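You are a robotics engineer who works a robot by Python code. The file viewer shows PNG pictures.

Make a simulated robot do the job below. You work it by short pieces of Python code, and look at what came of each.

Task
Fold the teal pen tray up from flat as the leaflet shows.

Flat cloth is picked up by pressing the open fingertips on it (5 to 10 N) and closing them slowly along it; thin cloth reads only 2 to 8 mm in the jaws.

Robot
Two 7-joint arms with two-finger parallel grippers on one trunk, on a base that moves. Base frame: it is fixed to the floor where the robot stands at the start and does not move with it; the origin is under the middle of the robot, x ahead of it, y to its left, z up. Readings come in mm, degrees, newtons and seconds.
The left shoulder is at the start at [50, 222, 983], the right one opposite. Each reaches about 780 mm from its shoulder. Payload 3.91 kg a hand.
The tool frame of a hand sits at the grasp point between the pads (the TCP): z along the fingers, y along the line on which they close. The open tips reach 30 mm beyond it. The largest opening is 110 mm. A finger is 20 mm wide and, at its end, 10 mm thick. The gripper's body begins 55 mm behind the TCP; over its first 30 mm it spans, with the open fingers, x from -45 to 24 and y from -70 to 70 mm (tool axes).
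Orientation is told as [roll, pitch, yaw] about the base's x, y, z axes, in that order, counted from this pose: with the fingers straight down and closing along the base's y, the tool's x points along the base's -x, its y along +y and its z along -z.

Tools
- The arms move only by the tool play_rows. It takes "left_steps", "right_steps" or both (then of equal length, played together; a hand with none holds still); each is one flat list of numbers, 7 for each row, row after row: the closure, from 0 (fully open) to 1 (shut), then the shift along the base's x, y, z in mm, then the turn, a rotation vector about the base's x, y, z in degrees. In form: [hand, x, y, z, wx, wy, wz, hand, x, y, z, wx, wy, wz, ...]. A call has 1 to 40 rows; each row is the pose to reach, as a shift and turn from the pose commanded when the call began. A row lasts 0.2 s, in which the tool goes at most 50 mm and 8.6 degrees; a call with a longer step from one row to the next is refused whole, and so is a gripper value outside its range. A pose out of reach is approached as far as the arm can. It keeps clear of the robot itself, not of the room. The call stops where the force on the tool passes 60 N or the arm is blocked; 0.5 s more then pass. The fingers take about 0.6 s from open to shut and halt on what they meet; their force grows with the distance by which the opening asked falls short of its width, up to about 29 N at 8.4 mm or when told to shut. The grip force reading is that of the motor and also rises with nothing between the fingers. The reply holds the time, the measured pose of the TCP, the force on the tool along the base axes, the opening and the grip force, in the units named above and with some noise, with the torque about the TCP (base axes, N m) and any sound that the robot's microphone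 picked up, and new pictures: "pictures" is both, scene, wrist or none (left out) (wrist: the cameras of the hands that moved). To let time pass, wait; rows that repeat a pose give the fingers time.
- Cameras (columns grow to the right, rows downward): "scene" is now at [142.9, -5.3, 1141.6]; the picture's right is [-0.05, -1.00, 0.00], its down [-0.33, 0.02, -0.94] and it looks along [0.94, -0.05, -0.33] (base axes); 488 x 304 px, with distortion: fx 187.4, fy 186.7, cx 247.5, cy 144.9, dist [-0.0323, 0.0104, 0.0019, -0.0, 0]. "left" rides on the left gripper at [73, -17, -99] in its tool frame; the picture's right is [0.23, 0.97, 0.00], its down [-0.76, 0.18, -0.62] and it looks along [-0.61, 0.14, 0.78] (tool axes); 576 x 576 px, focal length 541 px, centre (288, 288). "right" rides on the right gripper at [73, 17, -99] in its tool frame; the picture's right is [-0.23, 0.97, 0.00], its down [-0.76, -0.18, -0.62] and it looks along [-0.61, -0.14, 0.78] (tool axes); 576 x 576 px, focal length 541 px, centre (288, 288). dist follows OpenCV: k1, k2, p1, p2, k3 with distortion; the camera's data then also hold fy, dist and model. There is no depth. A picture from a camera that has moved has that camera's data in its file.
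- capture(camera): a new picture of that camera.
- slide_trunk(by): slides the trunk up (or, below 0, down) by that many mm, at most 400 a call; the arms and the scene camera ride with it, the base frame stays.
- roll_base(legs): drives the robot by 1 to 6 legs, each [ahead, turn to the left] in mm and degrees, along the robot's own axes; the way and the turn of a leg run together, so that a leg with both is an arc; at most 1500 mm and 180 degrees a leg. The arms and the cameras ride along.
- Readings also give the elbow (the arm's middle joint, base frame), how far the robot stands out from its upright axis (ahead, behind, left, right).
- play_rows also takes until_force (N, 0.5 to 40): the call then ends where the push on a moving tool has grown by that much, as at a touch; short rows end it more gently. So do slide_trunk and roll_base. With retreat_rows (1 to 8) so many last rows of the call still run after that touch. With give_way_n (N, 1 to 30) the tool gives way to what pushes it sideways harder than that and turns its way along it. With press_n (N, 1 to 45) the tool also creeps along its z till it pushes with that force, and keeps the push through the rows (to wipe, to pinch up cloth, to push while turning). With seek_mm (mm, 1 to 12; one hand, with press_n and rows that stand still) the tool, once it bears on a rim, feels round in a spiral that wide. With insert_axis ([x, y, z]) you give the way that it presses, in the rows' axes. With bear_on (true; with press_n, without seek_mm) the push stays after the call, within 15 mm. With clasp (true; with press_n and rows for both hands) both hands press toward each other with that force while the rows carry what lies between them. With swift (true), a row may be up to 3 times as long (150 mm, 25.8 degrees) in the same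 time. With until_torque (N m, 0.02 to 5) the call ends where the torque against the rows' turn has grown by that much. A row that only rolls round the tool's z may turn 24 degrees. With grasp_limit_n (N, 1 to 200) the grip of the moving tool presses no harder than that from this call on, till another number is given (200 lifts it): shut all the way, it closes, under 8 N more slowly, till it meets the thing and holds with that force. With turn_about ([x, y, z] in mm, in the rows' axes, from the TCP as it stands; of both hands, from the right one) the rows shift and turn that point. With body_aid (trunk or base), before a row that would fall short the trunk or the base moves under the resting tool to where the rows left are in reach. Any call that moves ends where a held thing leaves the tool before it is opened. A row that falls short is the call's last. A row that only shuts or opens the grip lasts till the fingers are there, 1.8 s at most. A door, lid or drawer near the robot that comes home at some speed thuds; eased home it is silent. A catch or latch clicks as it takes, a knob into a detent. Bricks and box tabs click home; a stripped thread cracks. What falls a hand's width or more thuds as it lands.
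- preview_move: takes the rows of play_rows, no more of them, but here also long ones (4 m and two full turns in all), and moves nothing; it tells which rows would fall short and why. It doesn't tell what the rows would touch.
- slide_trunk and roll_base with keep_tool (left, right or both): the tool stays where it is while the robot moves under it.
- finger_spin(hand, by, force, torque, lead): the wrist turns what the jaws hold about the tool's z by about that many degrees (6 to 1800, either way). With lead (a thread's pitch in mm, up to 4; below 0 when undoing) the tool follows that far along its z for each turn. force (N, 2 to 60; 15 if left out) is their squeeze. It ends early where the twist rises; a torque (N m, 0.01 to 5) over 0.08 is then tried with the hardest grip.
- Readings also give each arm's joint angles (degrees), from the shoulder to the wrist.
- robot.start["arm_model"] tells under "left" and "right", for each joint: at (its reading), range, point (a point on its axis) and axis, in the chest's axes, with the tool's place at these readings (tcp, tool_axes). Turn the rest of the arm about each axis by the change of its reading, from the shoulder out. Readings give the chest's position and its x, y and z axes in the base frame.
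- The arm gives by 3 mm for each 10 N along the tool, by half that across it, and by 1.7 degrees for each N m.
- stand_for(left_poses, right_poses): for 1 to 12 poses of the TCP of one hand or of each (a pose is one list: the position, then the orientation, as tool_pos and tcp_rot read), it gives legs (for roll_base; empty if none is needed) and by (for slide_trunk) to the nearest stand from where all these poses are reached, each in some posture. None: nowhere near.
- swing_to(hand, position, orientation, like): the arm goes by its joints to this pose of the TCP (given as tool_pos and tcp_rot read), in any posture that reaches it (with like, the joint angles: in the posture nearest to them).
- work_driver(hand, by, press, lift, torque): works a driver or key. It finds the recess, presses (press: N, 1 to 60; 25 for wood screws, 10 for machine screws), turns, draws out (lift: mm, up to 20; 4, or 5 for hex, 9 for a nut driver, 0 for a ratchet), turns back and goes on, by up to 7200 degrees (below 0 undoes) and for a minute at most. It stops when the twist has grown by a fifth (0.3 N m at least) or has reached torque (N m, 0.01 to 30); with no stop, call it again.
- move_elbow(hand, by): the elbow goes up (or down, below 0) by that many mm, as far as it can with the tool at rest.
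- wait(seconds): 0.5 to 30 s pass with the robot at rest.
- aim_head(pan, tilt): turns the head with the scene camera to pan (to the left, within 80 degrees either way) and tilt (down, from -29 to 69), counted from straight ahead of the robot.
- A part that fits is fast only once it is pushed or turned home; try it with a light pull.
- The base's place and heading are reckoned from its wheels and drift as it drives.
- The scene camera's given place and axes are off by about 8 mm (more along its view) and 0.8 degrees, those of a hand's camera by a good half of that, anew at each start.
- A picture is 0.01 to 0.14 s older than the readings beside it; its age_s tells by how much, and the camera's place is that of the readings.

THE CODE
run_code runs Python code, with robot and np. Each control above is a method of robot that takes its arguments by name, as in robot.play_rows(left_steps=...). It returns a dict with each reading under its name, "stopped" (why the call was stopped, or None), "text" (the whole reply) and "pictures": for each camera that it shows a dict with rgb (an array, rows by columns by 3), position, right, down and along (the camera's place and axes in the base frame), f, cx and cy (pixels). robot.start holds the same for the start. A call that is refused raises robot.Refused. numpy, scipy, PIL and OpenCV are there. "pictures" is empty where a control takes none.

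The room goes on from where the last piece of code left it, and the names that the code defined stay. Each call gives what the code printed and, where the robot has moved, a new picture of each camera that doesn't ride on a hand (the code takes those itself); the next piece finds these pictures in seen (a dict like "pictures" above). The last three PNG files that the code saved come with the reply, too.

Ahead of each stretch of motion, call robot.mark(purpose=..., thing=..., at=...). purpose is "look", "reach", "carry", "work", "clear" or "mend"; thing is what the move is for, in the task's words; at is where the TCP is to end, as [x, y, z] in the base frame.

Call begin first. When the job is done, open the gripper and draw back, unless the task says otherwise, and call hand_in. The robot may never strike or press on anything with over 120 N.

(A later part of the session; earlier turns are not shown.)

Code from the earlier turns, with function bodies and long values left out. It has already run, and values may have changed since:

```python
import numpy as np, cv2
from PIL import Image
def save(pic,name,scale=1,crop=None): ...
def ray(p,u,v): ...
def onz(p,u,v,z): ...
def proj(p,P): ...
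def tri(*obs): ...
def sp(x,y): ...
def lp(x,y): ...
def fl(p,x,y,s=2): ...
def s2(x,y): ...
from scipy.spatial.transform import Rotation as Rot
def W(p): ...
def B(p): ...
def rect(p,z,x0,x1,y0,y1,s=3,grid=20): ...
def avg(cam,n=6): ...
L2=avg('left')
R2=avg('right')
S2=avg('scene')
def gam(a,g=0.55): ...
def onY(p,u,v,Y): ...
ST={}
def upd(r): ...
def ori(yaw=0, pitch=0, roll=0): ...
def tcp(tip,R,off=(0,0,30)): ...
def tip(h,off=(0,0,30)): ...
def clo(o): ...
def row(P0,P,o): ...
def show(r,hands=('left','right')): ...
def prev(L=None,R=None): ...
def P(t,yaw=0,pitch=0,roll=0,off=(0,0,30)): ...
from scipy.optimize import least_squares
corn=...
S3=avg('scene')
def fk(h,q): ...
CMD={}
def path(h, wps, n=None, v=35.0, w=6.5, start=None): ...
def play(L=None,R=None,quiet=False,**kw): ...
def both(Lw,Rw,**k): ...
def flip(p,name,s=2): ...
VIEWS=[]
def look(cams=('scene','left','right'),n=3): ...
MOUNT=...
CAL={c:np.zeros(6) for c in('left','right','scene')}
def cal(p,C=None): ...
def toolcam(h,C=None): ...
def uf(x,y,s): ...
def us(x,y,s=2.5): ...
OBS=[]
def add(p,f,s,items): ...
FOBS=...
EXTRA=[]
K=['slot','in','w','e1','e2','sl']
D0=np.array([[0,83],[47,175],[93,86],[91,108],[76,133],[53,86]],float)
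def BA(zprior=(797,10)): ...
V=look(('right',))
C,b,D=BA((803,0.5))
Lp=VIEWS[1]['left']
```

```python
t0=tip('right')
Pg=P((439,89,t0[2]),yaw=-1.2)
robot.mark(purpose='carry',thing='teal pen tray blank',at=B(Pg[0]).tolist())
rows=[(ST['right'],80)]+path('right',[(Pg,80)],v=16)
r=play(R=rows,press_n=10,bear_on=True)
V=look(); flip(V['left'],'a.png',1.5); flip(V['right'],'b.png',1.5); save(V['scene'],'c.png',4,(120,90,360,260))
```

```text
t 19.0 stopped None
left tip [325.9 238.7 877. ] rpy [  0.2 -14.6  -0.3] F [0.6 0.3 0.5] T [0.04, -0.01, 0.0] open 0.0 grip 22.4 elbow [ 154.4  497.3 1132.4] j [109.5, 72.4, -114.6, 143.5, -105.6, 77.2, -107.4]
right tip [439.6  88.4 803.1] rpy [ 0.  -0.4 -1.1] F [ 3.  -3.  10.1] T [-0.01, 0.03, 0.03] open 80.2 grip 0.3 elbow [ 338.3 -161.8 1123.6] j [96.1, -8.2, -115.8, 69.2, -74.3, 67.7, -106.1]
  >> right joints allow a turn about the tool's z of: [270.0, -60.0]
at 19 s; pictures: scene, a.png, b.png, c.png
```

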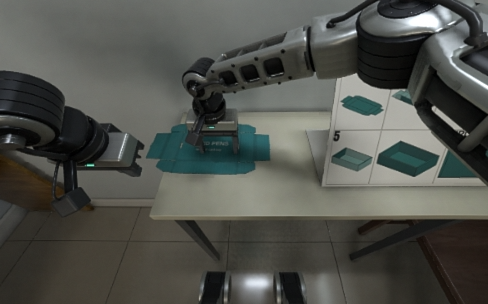

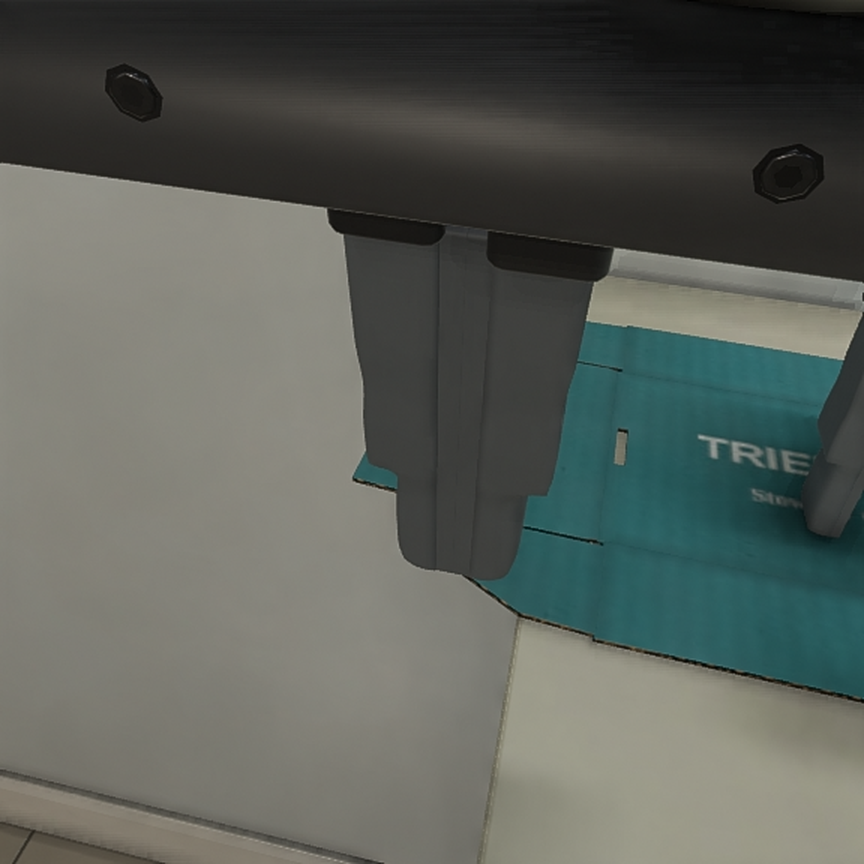

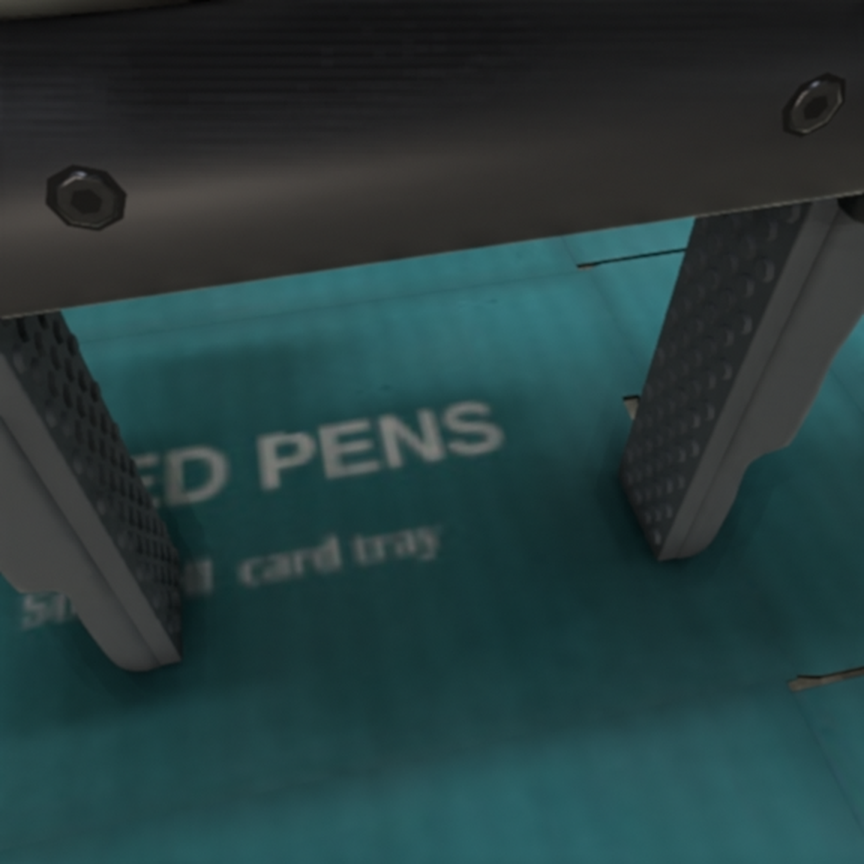

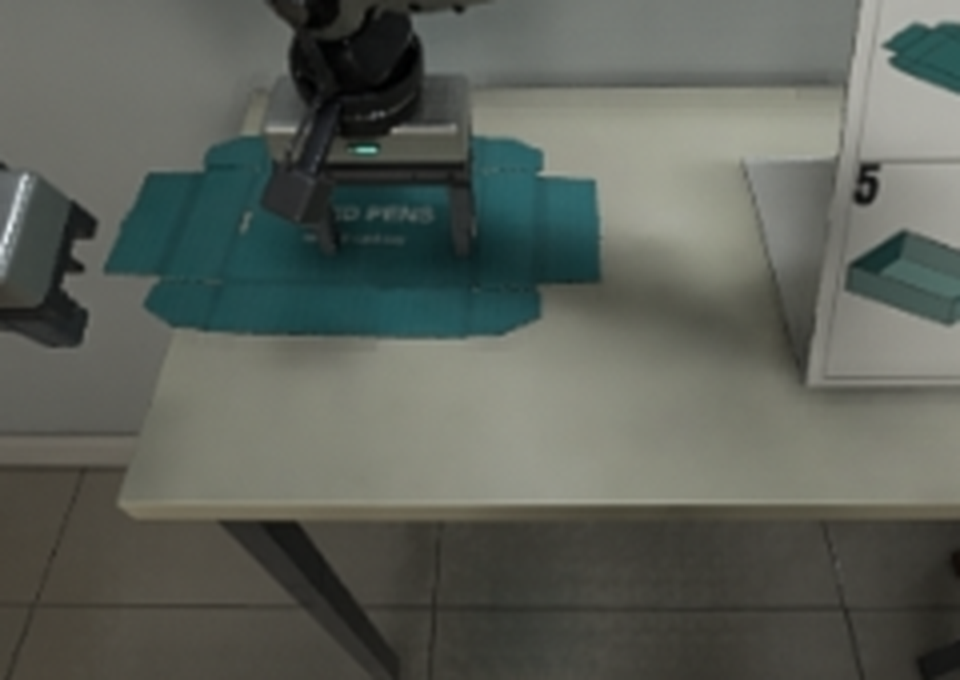

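```python
def fitblank(obs,z=802.5,x0=(450,120,0)):
    def res(x):
        Rb=Rot.from_euler('z',x[2],degrees=True).as_matrix(); o=[]
        for p,d,uv in obs: o+=list(proj(cal(p),B(np.array([x[0],x[1],z])+Rb@np.array([d[0],d[1],d[2] if len(d)>2 else 0])))[0]-uv)
        return o
    s=least_squares(res,x0); return s.x,np.round(s.fun,1)
ol=[(V['left'],(0,81.1),uf(622,447,1.5)),(V['left'],(-91.5,84.1),uf(593,636,1.5)),(V['left'],(91.5,84.1),uf(627,326,1.5)),(V['left'],(-46.2,169.7),uf(353,479,1.5)),(V['left'],(-53,84),uf(603,543,1.5))]
orr=[(V['right'],(53,-84),uf(578,267,1.5)),(V['right'],(-53,-84),uf(789,685,1.5)),(V['right'],(10.8,-81.1),uf(631,397,1.5))]
print(fitblank(ol)); print(fitblank(orr))
print(W(onz(cal(V['left']),*uf(521,622,1.5),801.5)))
```

```text
(array([457.6, 117.6,  -1.3]), array([-0.2,  1.1,  0.1, -1.3, -0. ,  1. ,  0.4,  0.7, -0.3, -0.2]))
(array([459.1, 118.3,  -2.2]), array([-0.4,  0.7, -0.4, -0.6,  0.8,  0.5]))
[369.2 224.2 801.5]
at 19 s; pictures: none, as the robot has not moved
```

```python
robot.mark(purpose='mend',thing='teal pen tray blank',at=B([457,46,833]).tolist())
CMD['right']=None
r=play(R=path('right',[(P((443,80,811),yaw=-1.2),80),(P((454,52,811),yaw=-1.2),80),(P((456.5,46,803.5),yaw=-1.2),80)],v=14),quiet=True)
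r=play(R=[(CMD['right'],80)]*3,press_n=12,bear_on=True)
t0=tip('right')
Pg=P((t0[0]-22,t0[1]+40,t0[2]),yaw=0)
robot.mark(purpose='carry',thing='teal pen tray blank',at=B(Pg[0]).tolist())
r=play(R=path('right',[(Pg,80)],v=7),press_n=12,bear_on=True)
V=look(); flip(V['left'],'a.png',1.5); flip(V['right'],'b.png',1.5); save(V['scene'],'c.png',4,(120,90,360,260))
```

```text
t 21.4 stopped None
left tip [325.  239.  877.6] rpy [  0.2 -14.8  -0.2] F [-0.5  0.2 -0.2] T [0.0, 0.02, 0.03] open 0.0 grip 23.0 elbow [ 154.4  497.3 1132.4] j [109.4, 72.4, -114.6, 143.5, -105.6, 77.2, -107.4]
right tip [454.5  48.  801.4] rpy [ 0.2  0.2 -1.7] F [-2.4  4.3 12.2] T [-0.08, 0.05, -0.02] open 79.6 grip 0.1 elbow [ 343.8 -195.7 1130.1] j [96.5, -1.6, -116.2, 72.9, -74.8, 67.1, -108.7]
  >> right joints allow a turn about the tool's z of: [290.0, -60.0]
t 23.7 stopped None
left tip [325.2 238.6 877.7] rpy [  0.2 -14.7  -0.1] F [ 1.  -0.4  0. ] T [0.0, 0.02, 0.0] open 0.0 grip 22.6 elbow [ 154.4  497.3 1132.4] j [109.5, 72.4, -114.6, 143.5, -105.6, 77.2, -107.4]
right tip [435.3  84.5 801.7] rpy [ 0.   0.  -0.2] F [ 1.  -4.5 12.4] T [-0.06, -0.04, 0.01] open 80.0 grip 0.1 elbow [ 339.4 -167.6 1123. ] j [95.9, -7.3, -115.1, 70.6, -75.0, 68.0, -106.3]
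  >> right joints allow a turn about the tool's z of: [280.0, -60.0]
at 24 s; pictures: scene, a.png, b.png, c.png
```

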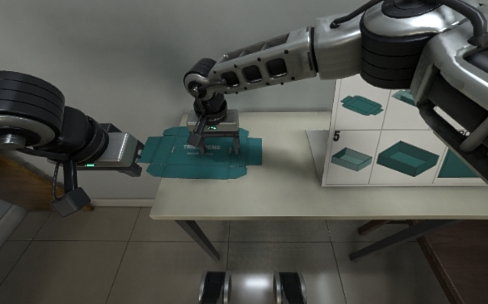

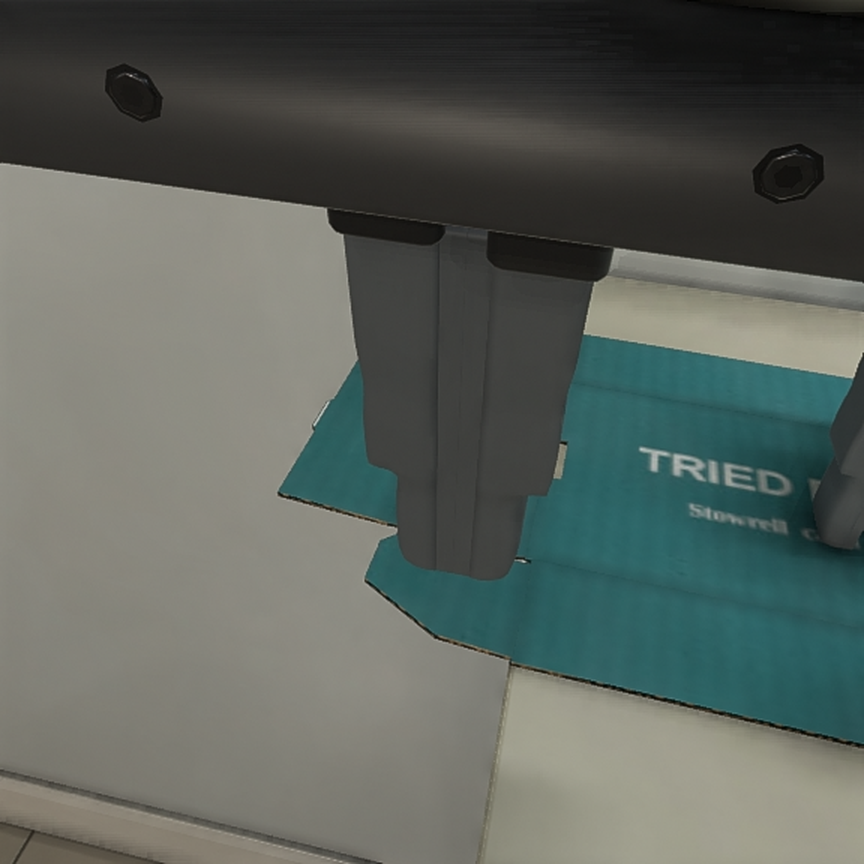

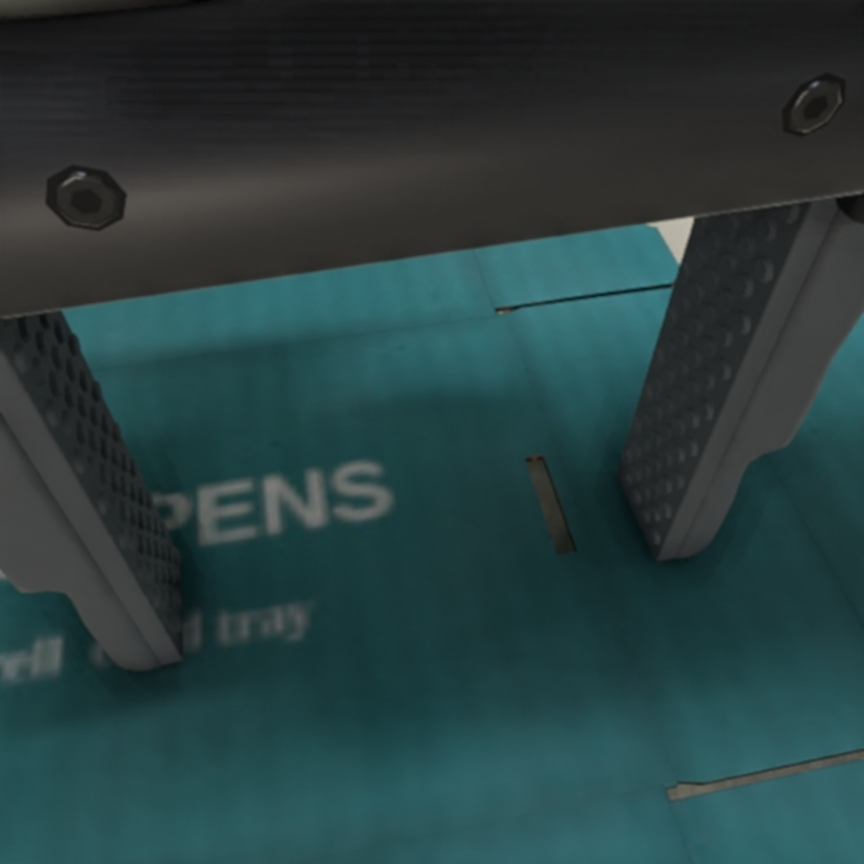

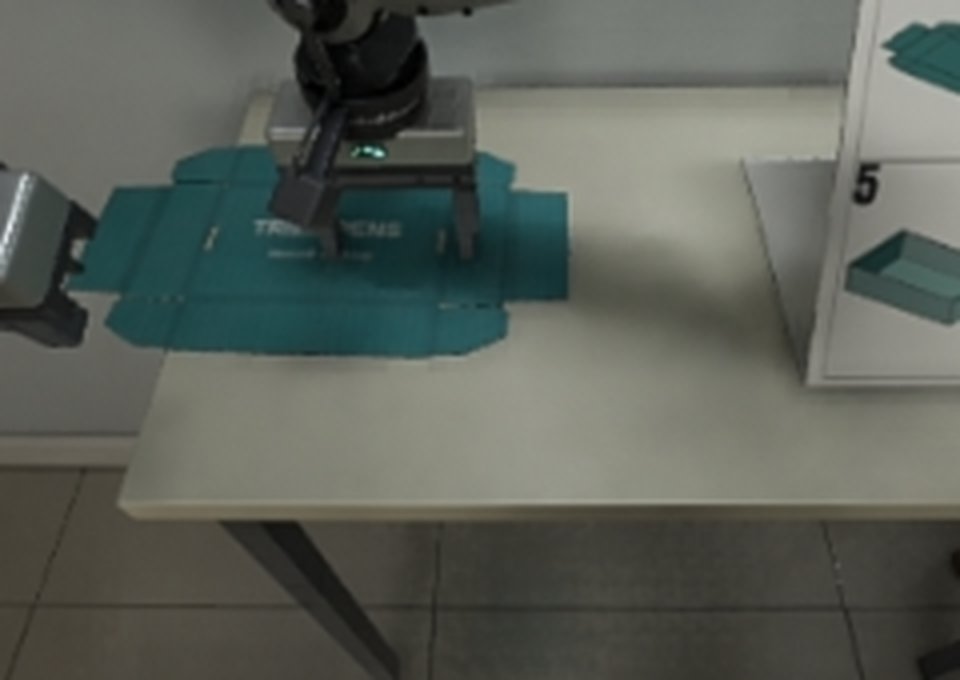

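```python
ol=[(V['left'],(-91.5,84.1),uf(510,661,1.5)),(V['left'],(-46.2,169.7),uf(278,493,1.5)),(V['left'],(-53,84),uf(530,561,1.5)),(V['left'],(-74.5,131.2),uf(366,579,1.5)),(V['left'],(-89.1,105.6),uf(437,637,1.5))]
orr=[(V['right'],(53,-84),uf(497,311,1.5)),(V['right'],(-53,-84),uf(668,794,1.5)),(V['right'],(0,-81.1),uf(550,503,1.5))]
print(fitblank(ol)); print(fitblank(orr))
```

```text
(array([444.3, 139. ,  -1.1]), array([-0.8, -0. , -0.2,  0. , -1. ,  0.2,  1.5, -0.1,  0.5,  0.3]))
(array([445.7, 138.9,  -2.2]), array([-0.3, -1. ,  0.1,  0.8,  0.2, -0.6]))
at 24 s; pictures: none, as the robot has not moved
```

```python
t0=tip('right')
Pg=P((t0[0],t0[1]+29,t0[2]),yaw=1)
for ro in (0,-12):
    q=prev(L=[(P((335,241,860),pitch=15,roll=ro),0),(P((335,241,780),pitch=15,roll=ro),0),(P((355,241,805),pitch=15,roll=ro),0),(P((410,241,822),pitch=15,roll=ro),0),(P((405,241,865),pitch=0,roll=ro),0),(P((552,241,860),pitch=-15,roll=ro),0),(P((552,241,780),pitch=-15,roll=ro),0),(P((475,241,822),pitch=-15,roll=ro),0)],R=[(Pg,80)]*8)
    print(ro,q['text'])
robot.mark(purpose='carry',thing='teal pen tray blank',at=B(Pg[0]).tolist())
r=play(R=path('right',[(Pg,80)],v=7),press_n=12,bear_on=True)
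V=look(); flip(V['left'],'a.png',1.5); flip(V['right'],'b.png',1.5)
```

```text
0 every row is in reach
-12 every row is in reach
t 25.3 stopped None
left tip [325.2 238.6 877.8] rpy [  0.2 -14.7  -0.1] F [ 0.5 -0.6  0.9] T [-0.03, -0.02, 0.02] open 0.0 grip 22.4 elbow [ 154.4  497.3 1132.4] j [109.5, 72.4, -114.6, 143.5, -105.6, 77.2, -107.4]
right tip [432.5 113.7 801.9] rpy [0.  0.  1.1] F [ 0.8 -3.5 11. ] T [-0.05, -0.04, 0.01] open 79.9 grip 0.1 elbow [ 336.3 -139.4 1113.5] j [94.2, -12.8, -114.1, 63.7, -74.5, 69.8, -108.5]
  >> right joints allow a turn about the tool's z of: [290.0, -60.0]
at 25 s; pictures: scene, a.png, b.png
```

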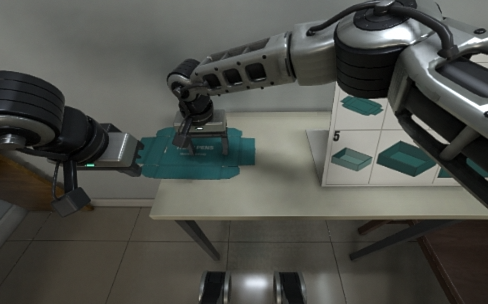

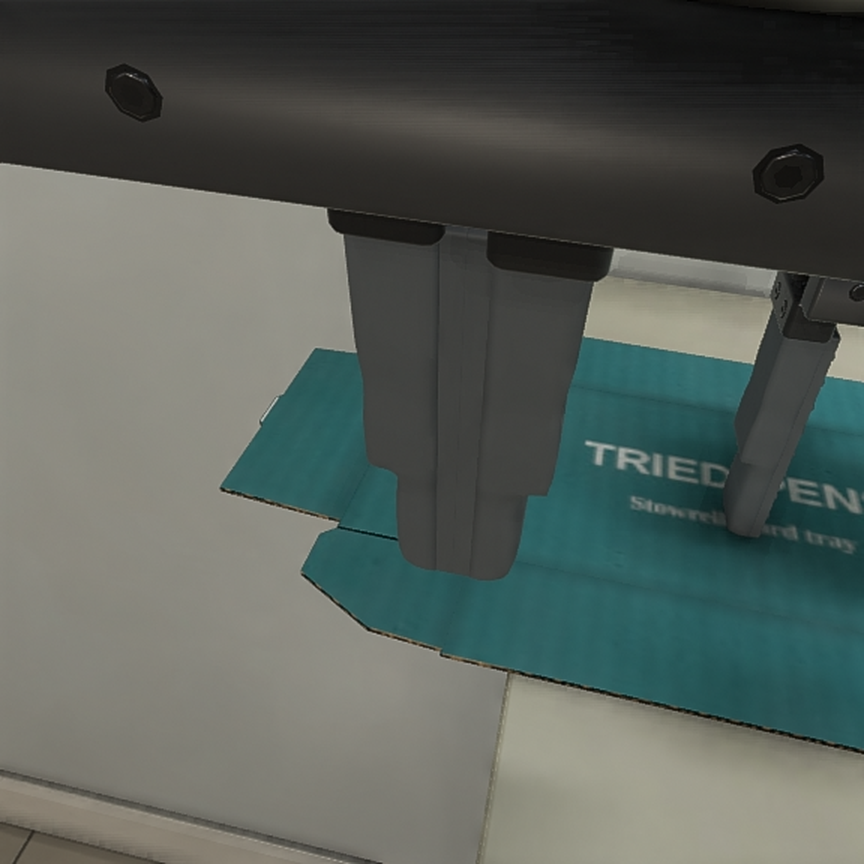

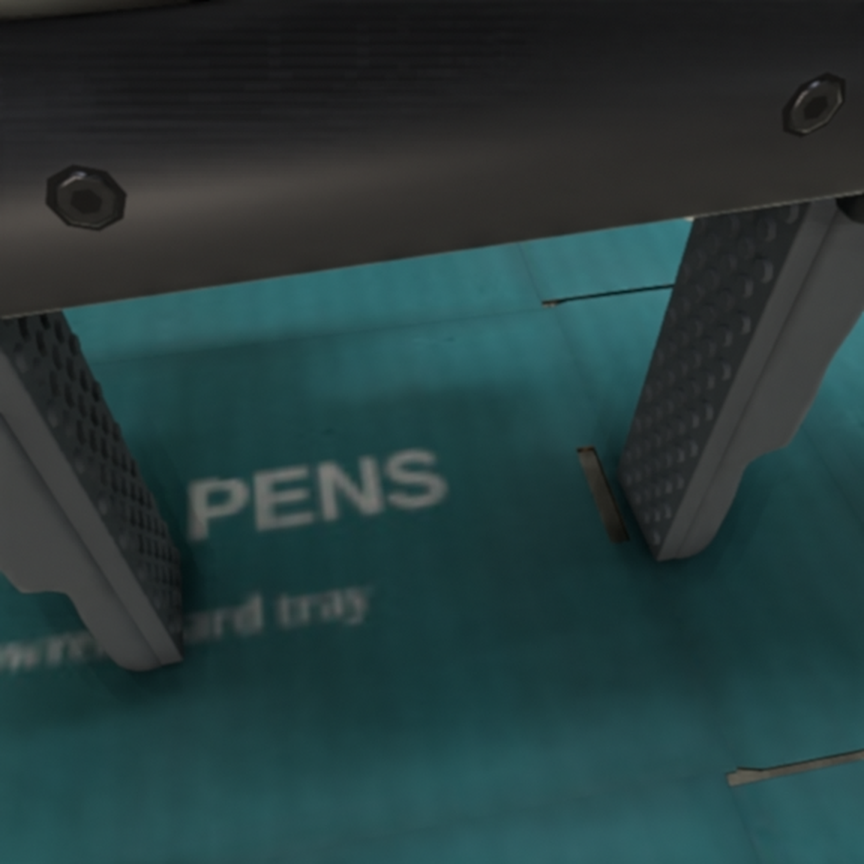

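```python
ol=[(V['left'],(-91.5,84.1),uf(441,653,1.5)),(V['left'],(-46.2,169.7),uf(220,488,1.5)),(V['left'],(46.2,169.7),uf(316,349,1.5)),(V['left'],(-74.5,131.2),uf(302,571,1.5)),(V['left'],(-89.1,105.6),uf(370,629,1.5))]
orr=[(V['right'],(53,-84),uf(543,303,1.5)),(V['right'],(-53,-84),uf(728,779,1.5)),(V['right'],(0,-81.1),uf(602,494,1.5))]
bl=fitblank(ol); br=fitblank(orr); print(bl,br)
BX=bl[0].copy()
def bw(x,y,z=0): return np.array([BX[0],BX[1],802.])+Rot.from_euler('z',BX[2],degrees=True).apply([x,y,z])
def wallpose(sg,u,z,al,y=82,ro=-10):
    # sg=-1 near, +1 far; u inward from the crease
    return P(bw(sg*(51.5-u),y,z),yaw=BX[2],pitch=-sg*al,roll=ro,off=(sg*10,0,30))
def wallarc(th,al,s,rho=29,gap=0):
    t=np.radians(th);a=np.radians(al)
    if th<90-al: return (-40*np.cos(t)+s*np.sin(a)-gap,40*np.sin(t)-s*np.cos(a))
    return (-rho*np.cos(t)-0.75*np.sin(t),rho*np.sin(t)-0.75*np.cos(t))
al=22; yy=241.5-BX[1]
appr=[(wallpose(-1,-62,32,19,yy),0),(wallpose(-1,*wallarc(0,al,18,gap=5),al,yy),0)]
arc=[(wallpose(-1,*wallarc(th,al,s),al,yy),0) for th,s in[(0,17),(6,15.5),(14,14),(23,13),(33,12),(44,11),(55,11),(66,11),(77,11),(88,11),(98,11),(107,11),(115,11)]]
rows=path('left',appr,v=22)
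print(prev(L=rows+arc)['text']); print([np.round(p[0]+p[1]@[-10,0,30]).tolist() for p,o in appr+arc])
```

```text
(array([442.9, 158.2,  -0.7]), array([-0.8,  0.3, -0.8,  0.2,  0.1,  0.8,  0.9, -1. ,  0.6,  0.1])) (array([443.7, 158. ,  -1.5]), array([-0.5, -2.9,  0.3,  1.6,  0.1, -0.6]))
left hand would fall short: row 1, 2 (row 1: joint 4 at its end (1 is at the shoulder); short by 6.0 mm and 2.0 degrees; another posture of the arm reaches the last pose; with body_aid the robot looks for a place from which the rows are in reach)
[[330.0, 243.0, 834.0], [354.0, 243.0, 785.0], [359.0, 243.0, 786.0], [358.0, 243.0, 792.0], [359.0, 243.0, 799.0], [360.0, 243.0, 806.0], [363.0, 242.0, 813.0], [368.0, 242.0, 820.0], [374.0, 242.0, 825.0], [380.0, 242.0, 828.0], [385.0, 242.0, 830.0], [391.0, 242.0, 831.0], [396.0, 242.0, 831.0], [400.0, 242.0, 830.0], [404.0, 242.0, 829.0]]
at 25 s; pictures: scene
```

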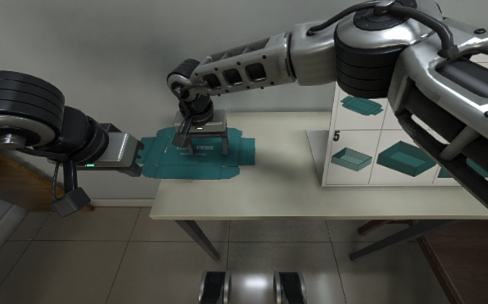

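```python
appr=[(wallpose(-1,-51,28,16,yy),0),(wallpose(-1,*wallarc(0,al,18,gap=4),al,yy),0)]
rows=path('left',appr,v=20)
q=prev(L=rows+arc)['text']; print(q)
if 'every' in q:
    robot.mark(purpose='reach',thing='near long wall of the pen tray',at=B(appr[-1][0][0]).tolist())
    r=play(L=rows)
    print(tip('left',(-10,0,30)))
    V=look(); flip(V['left'],'a.png',1.5); save(V['scene'],'c.png',5,(90,100,290,220))
```

```text
every row is in reach
t 27.1 stopped None
left tip [345.7 241.  782.7] rpy [-10.2 -21.5   3.2] F [ 0.1 -0.3 -0.3] T [0.01, 0.01, 0.01] open 0.0 grip 22.8 elbow [ 134.8  508.3 1096.5] j [91.2, 77.1, -122.2, 136.9, -132.9, 52.5, -105.0]
right tip [432.6 114.1 801.9] rpy [ 0.  -0.1  1.1] F [ 0.3 -3.7 10.8] T [-0.06, -0.0, -0.01] open 79.9 grip 0.0 elbow [ 337.  -140.4 1116.6] j [94.2, -12.9, -114.2, 63.6, -74.5, 69.7, -108.5]
  >> left joints allow a turn about the tool's z of: [70.0, -280.0]
[355.  241.5 786.4]
at 27 s; pictures: scene, a.png, c.png
```

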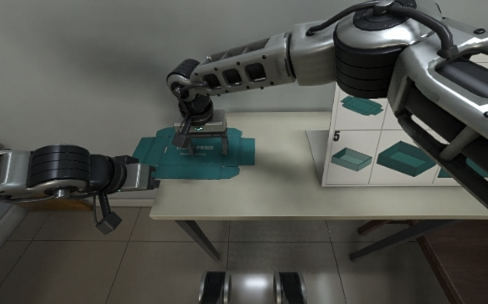

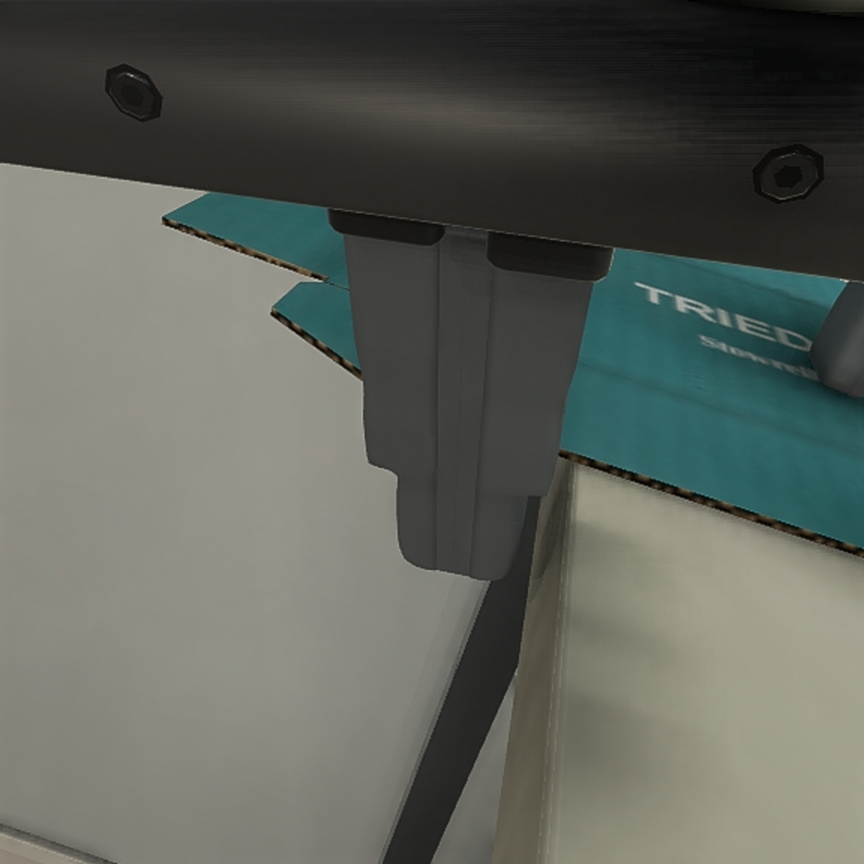

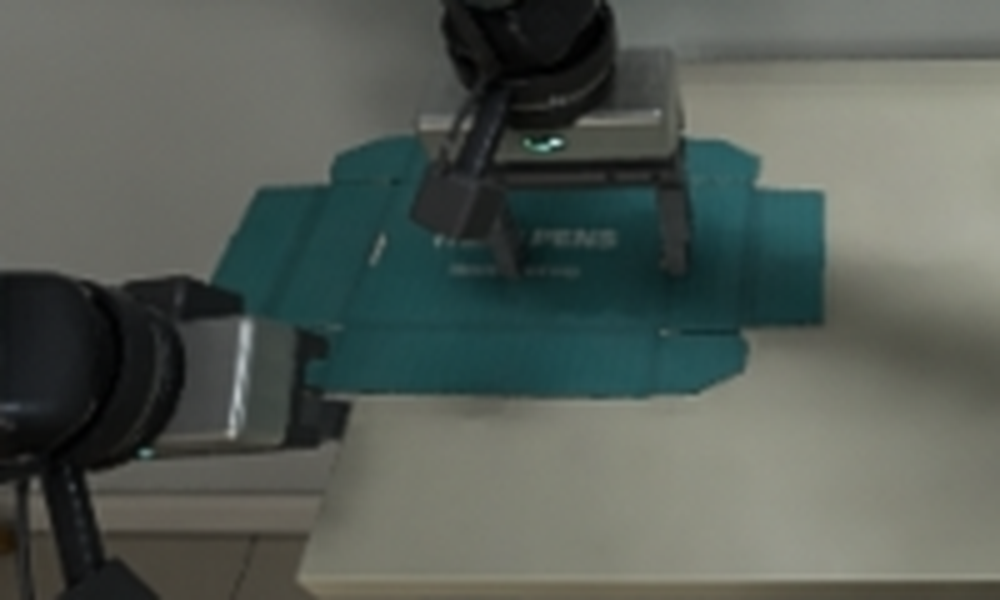

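```python
for x,y in((562,455),(863,553),(162,220),(271,315)): print(W(onz(cal(V['left']),*uf(x,y,1.5),801.8)))
print(bw(-91.5,70),bw(-46.2,169.7))
robot.mark(purpose='work',thing='near long wall of the pen tray',at=B(arc[-1][0][0]).tolist())
r=play(L=arc[:6])
V=look(); flip(V['left'],'a.png',1.5); flip(V['right'],'b.png',1.2); save(V['scene'],'c.png',5,(90,100,290,220))
```

```text
[352.8 228.5 801.8]
[352.4 171.9 801.8]
[400.5 331.6 801.8]
[370.7 292.2 801.8]
[352.2 229.4 802. ] [398.8 328.5 802. ]
t 28.7 stopped None
left tip [357.8 241.6 818.9] rpy [-10.2 -21.2   3.2] F [-2.5  0.9 -2. ] T [-0.01, 0.09, -0.02] open 0.0 grip 22.6 elbow [ 129.6  508.2 1104. ] j [96.1, 78.1, -118.2, 137.5, -122.9, 56.7, -110.1]
right tip [434.1 113.9 800.5] rpy [-0.1 -0.3  0.6] F [ 1.6 -2.2 12.8] T [-0.05, -0.04, -0.23] open 80.0 grip 0.0 elbow [ 337.  -140.4 1116.6] j [94.2, -13.0, -114.2, 63.5, -74.5, 69.7, -107.9]
  >> left joints allow a turn about the tool's z of: [60.0, -280.0]
at 29 s; pictures: scene, a.png, b.png, c.png
```

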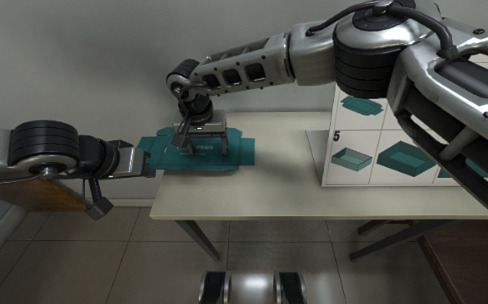

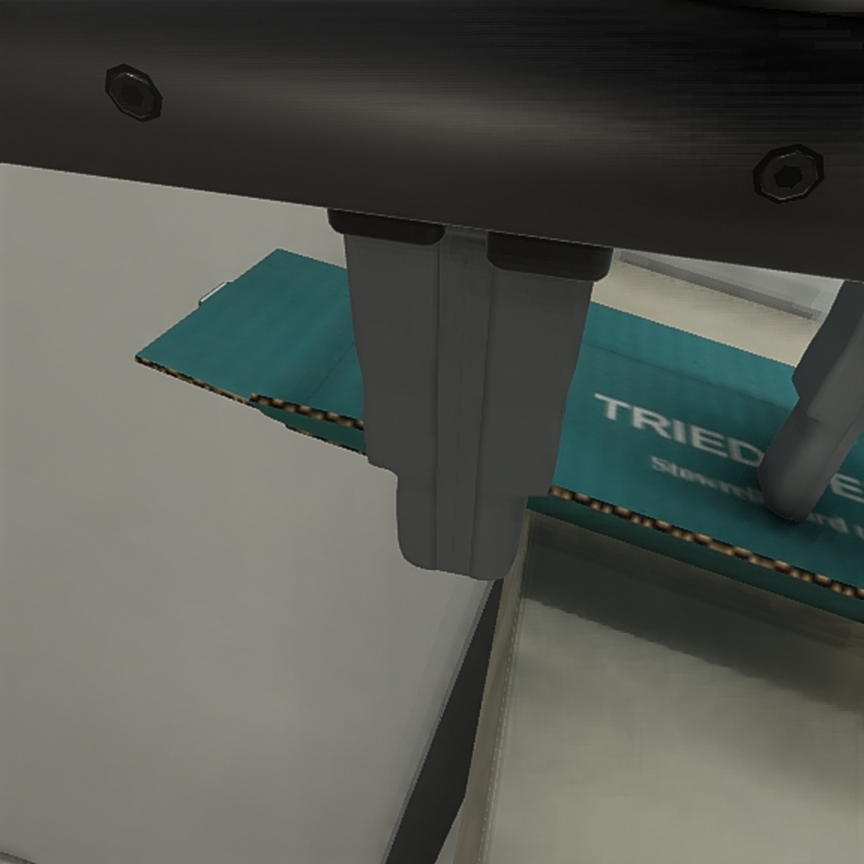

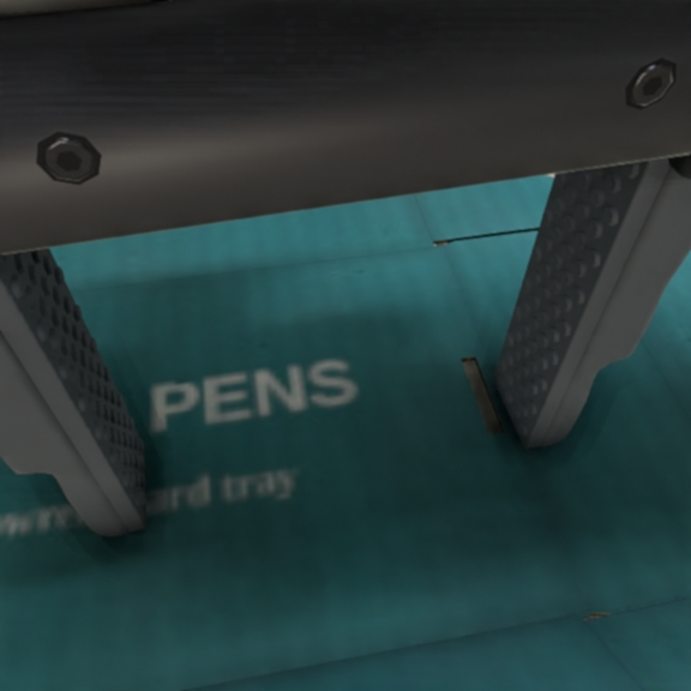

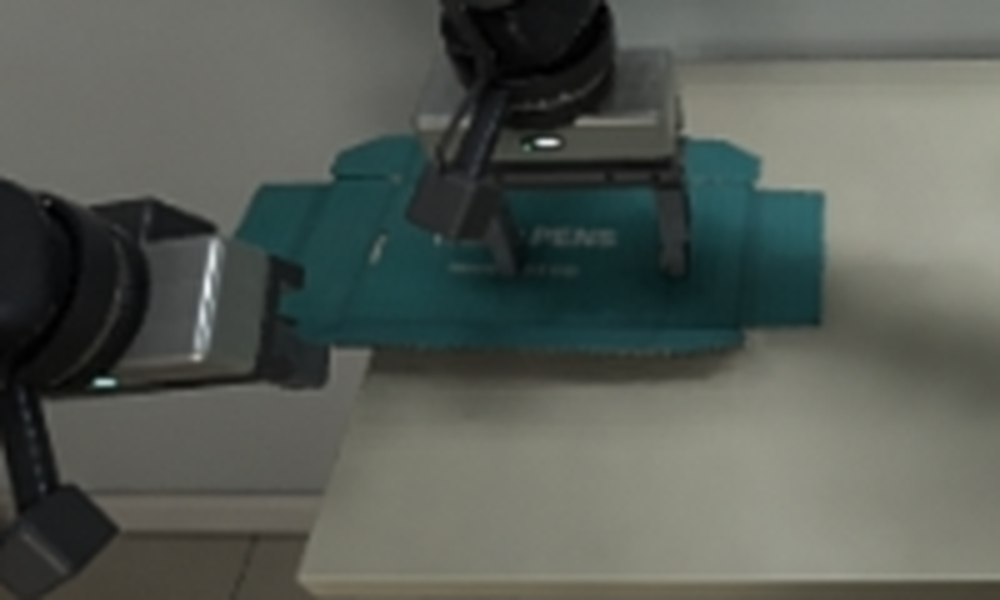

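```python
robot.mark(purpose='work',thing='near long wall of the pen tray',at=B(arc[-1][0][0]).tolist())
r=upd(robot.play_rows(right_steps=[clo(80),0,0,0,0,0,0]*2,press_n=24,bear_on=True)); show(r,('right',))
arc2=[(wallpose(-1,*wallarc(th,al,s,rho=33),al,yy),0) for th,s in[(54,9.5),(65,8),(76,7),(87,7),(98,7),(108,7),(118,7)]]
r=play(L=arc2+arc2[-1:])
V=look(); flip(V['left'],'a.png',1.5); flip(V['right'],'b.png',1.2); save(V['scene'],'c.png',5,(90,100,290,220))
```

```text
t 29.2 stopped None
right tip [434.1 113.9 800.4] rpy [-0.1 -0.4  0.6] F [ 0.3 -2.2 23.6] T [-0.27, 0.05, -0.16] open 80.0 grip 0.1 elbow [ 337.  -140.4 1116.6] j [94.1, -13.0, -114.2, 63.4, -74.6, 69.6, -108.0]
  >> right joints allow a turn about the tool's z of: [290.0, -60.0]
t 30.9 stopped None
left tip [398.1 240.2 831.5] rpy [-10.2 -21.5   3.1] F [-3.1 -0.4  1.3] T [0.03, 0.04, 0.02] open 0.0 grip 22.7 elbow [ 157.3  499.6 1113. ] j [99.4, 72.8, -117.0, 130.2, -115.7, 55.9, -113.8]
right tip [434.1 113.9 800.4] rpy [-0.1 -0.4  0.6] F [ 0.3 -2.6 25. ] T [-0.2, 0.03, -0.22] open 80.0 grip 0.0 elbow [ 334.  -139.  1112.4] j [94.0, -13.1, -114.3, 63.2, -74.7, 69.6, -108.0]
  >> left joints allow a turn about the tool's z of: [60.0, -290.0]
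at 31 s; pictures: scene, a.png, b.png, c.png
```

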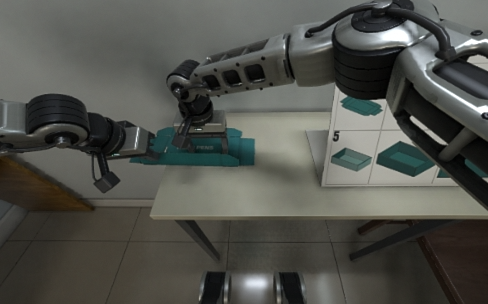

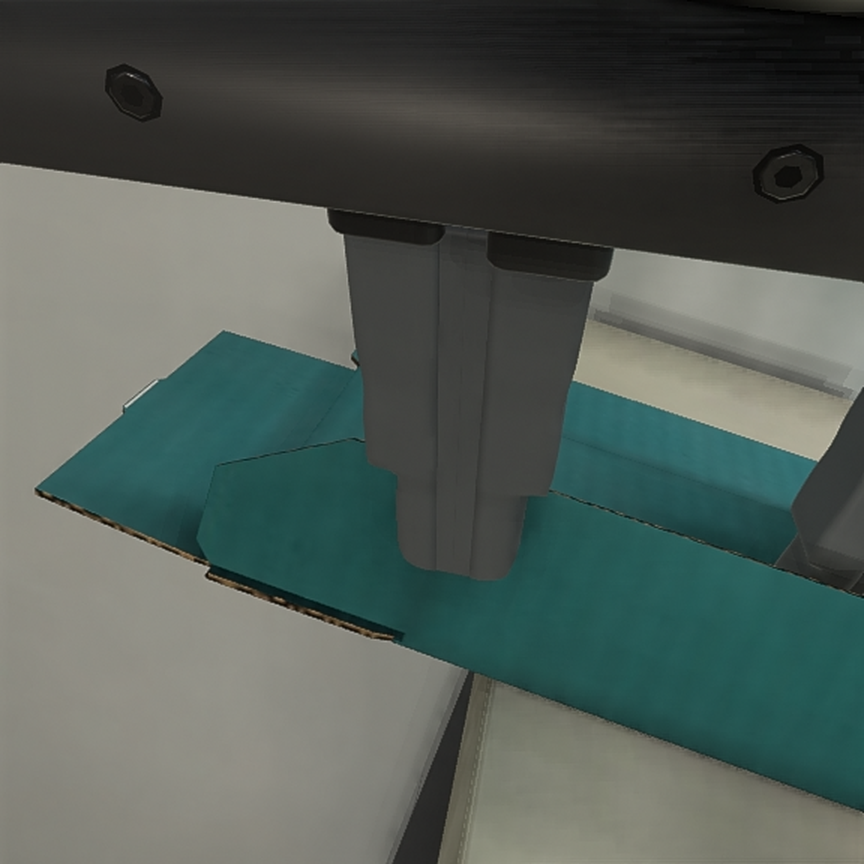

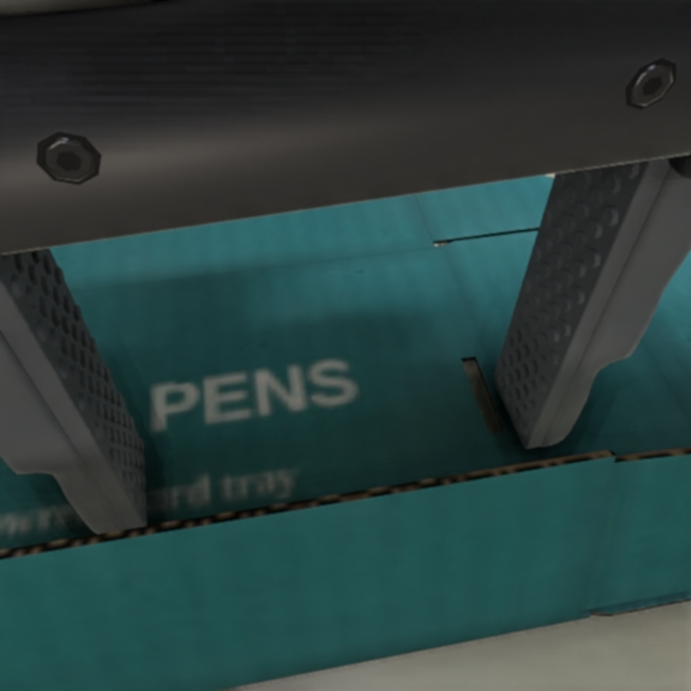

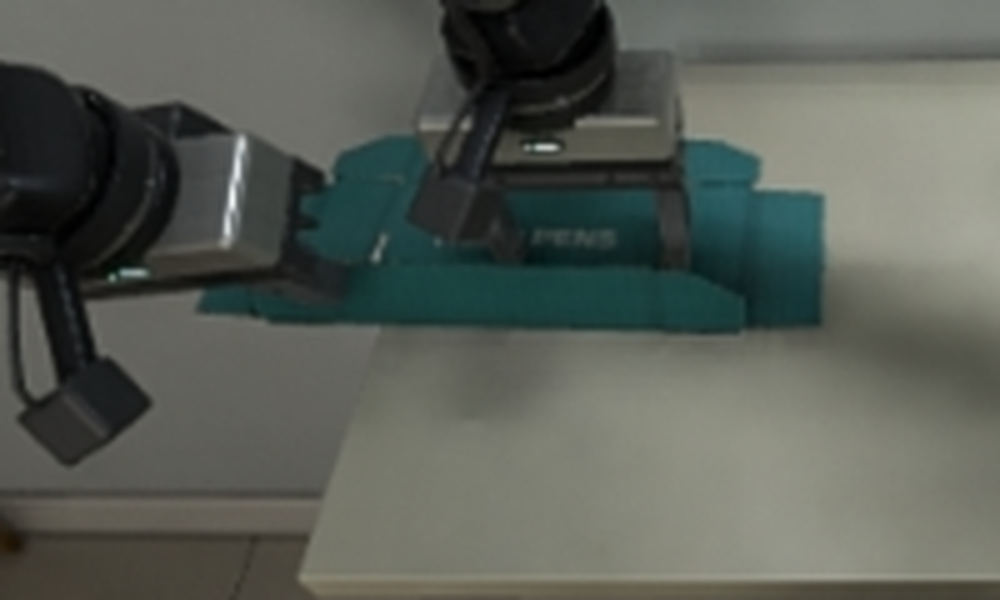

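```python
HB,HA,HE,LO,LS,LI=51.5,85.5,84.0,40.0,4.5,39.7
def wallpt(sx,s,y,th,n=0):
    t=np.radians(th); return np.array([sx*(HB+s*np.cos(t)-n*np.sin(t)),y,s*np.sin(t)+n*np.cos(t)])
def earpt(sx,sy,s,t,th,e):
    a=np.radians(e); return wallpt(sx,s,sy*(HE+t*np.cos(a)),th,t*np.sin(a))
def endpt(sy,x,l,a1,a2=0,a3=0):
    y,z,a=HA,0,0
    for L_,da in((LO,a1),(LS,a2),(99,a3)):
        a+=np.radians(da); d=min(l,L_); y+=d*np.cos(a); z+=d*np.sin(a); l-=d
        if l<=0: break
    return np.array([x,sy*y,z])
EARP=[(2.5,0),(38.3,0),(37.6,21.6),(23,47.2),(6.5,47.2),(2.5,43)]
AN=dict(wn=115,wf=0,enl=0,efl=0,enr=0,efr=0,l1=0,l2=0,l3=0,r1=0,r2=0,r3=0)
def polys(A):
    o=[[np.array([x,y,0.]) for x,y in((-HB,-HA),(HB,-HA),(HB,HA),(-HB,HA))]]
    for sx,k in((-1,'n'),(1,'f')):
        o.append([wallpt(sx,s,y,A['w'+k]) for s,y in((0,-HE),(40,-HE),(40,HE),(0,HE))])
        for sy,j in((1,'l'),(-1,'r')): o.append([earpt(sx,sy,s,t,A['w'+k],A['e'+k+j]) for s,t in EARP])
    for sy,j in((1,'l'),(-1,'r')):
        a=(A[j+'1'],A[j+'2'],A[j+'3'])
        o.append([endpt(sy,x,l,*a) for x,l in((-52.5,0),(-52.5,LO),(52.5,LO),(52.5,0))])
        o.append([endpt(sy,x,l,*a) for x,l in((-49,LO+LS),(-46.2,LO+LS+LI),(46.2,LO+LS+LI),(49,LO+LS))])
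        o.append([np.array([x,sy*y,0.]) for x,y in((-11,79.3),(11,79.3),(11,83),(-11,83))])
    return o
def toW(X,b=None):
    b=BX if b is None else b
    return np.array([b[0],b[1],802.])+Rot.from_euler('z',b[2],degrees=True).apply(X)
def overlay(p,name,A=None,s=1.5,crop=None,b=None,g=0.75):
    A=A or AN; im=gam(p['rgb'],g); hand=p['cam']!='scene'
    if hand: im=im[::-1,::-1]
    H,Wd=im.shape[:2]; im=cv2.resize(np.ascontiguousarray(im),None,fx=s,fy=s,interpolation=cv2.INTER_CUBIC)
    for pl in polys(A):
        uv=proj(cal(p),B(toW(np.array(pl),b)))+0.5
        if hand: uv=576-uv
        cv2.polylines(im,[np.round(np.clip(uv*s,-5e3,5e3)*8).astype(np.int32)],True,(255,80,40),1,cv2.LINE_AA,3)
    im=Image.fromarray(im)
    if crop: im=im.crop([int(c*s) for c in crop])
    im.save(name)
def fit(obs,keys,free_b=True,A=None):
    # obs: (picture, function of angles -> point, pixel)
    A=dict(A or AN)
    def res(x):
        A.update(zip(keys,x[3:])); b=x[:3]
        o=[e for p,f,uv in obs for e in (proj(cal(p),B(toW(f(A),b)))[0]-uv)*(2 if p['cam']=='scene' else 1)]
        return np.r_[o,(b-BX)*(0.05 if free_b else 100),(x[3:]-x0[3:])*0.003]
    x0=np.r_[BX,[A[k] for k in keys]]
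    s=least_squares(res,x0); res(s.x); print('box',s.x[:3],{k:round(float(A[k]),1) for k in keys},'res',np.round(s.fun[:2*len(obs)],1)); return s.x[:3],A
Lp,Rp=V['left'],V['right']
b_,A_=fit([(Lp,lambda A:endpt(1,-46.2,84.2,0),uf(36,489,1.5)),(Lp,lambda A:endpt(1,46.2,84.2,0),uf(224,331,1.5)),(Lp,lambda A:earpt(-1,1,23,47.2,A['wn'],A['enl']),uf(216,465,1.5)),(Lp,lambda A:earpt(-1,1,37.6,21.6,A['wn'],A['enl']),uf(352,438,1.5)),
  (Rp,lambda A:np.array([0,-81.1,0]),uf(481,395,1.2)),(Rp,lambda A:np.array([53,-84,0]),uf(434,243,1.2)),(Rp,lambda A:wallpt(-1,40,-84,A['wn']),uf(611,454,1.2))],['wn','enl'])
BX=b_; AN.update(A_)
robot.mark(purpose='work',thing='near long wall of the pen tray',at=B(wallpose(-1,-8,32,al,yy)[0]).tolist())
r=play(L=[(wallpose(-1,u,z,al,yy),0) for u,z in((9,31.5),(0,33),(-8,33))])
V=look(); overlay(V['left'],'a.png'); overlay(V['right'],'b.png')
```

```text
box [443.1 160.9  -1.1] {'wn': 110.1, 'enl': -2.1} res [ 0.1 -0.1  1.3  0.8  2.2  2.  -1.2  2.8 -0.1 -1.1  2.2 -3.  -3.4  2.3]
t 32.6 stopped None
left tip [375.9 243.6 832.9] rpy [-10.2 -21.5   2.6] F [-1.5  0.   0.1] T [0.01, 0.04, 0.02] open 0.0 grip 22.9 elbow [ 134.4  507.9 1108.6] j [99.2, 77.0, -117.1, 134.5, -117.4, 57.0, -114.2]
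right tip [434.1 114.  800.4] rpy [-0.1 -0.4  0.6] F [ 1.  -2.2 26. ] T [-0.18, 0.04, -0.22] open 80.0 grip 0.1 elbow [ 334.  -139.  1112.4] j [94.0, -13.1, -114.3, 63.2, -74.7, 69.6, -108.1]
  >> left joints allow a turn about the tool's z of: [60.0, -290.0]
at 33 s; pictures: scene, a.png, b.png
```

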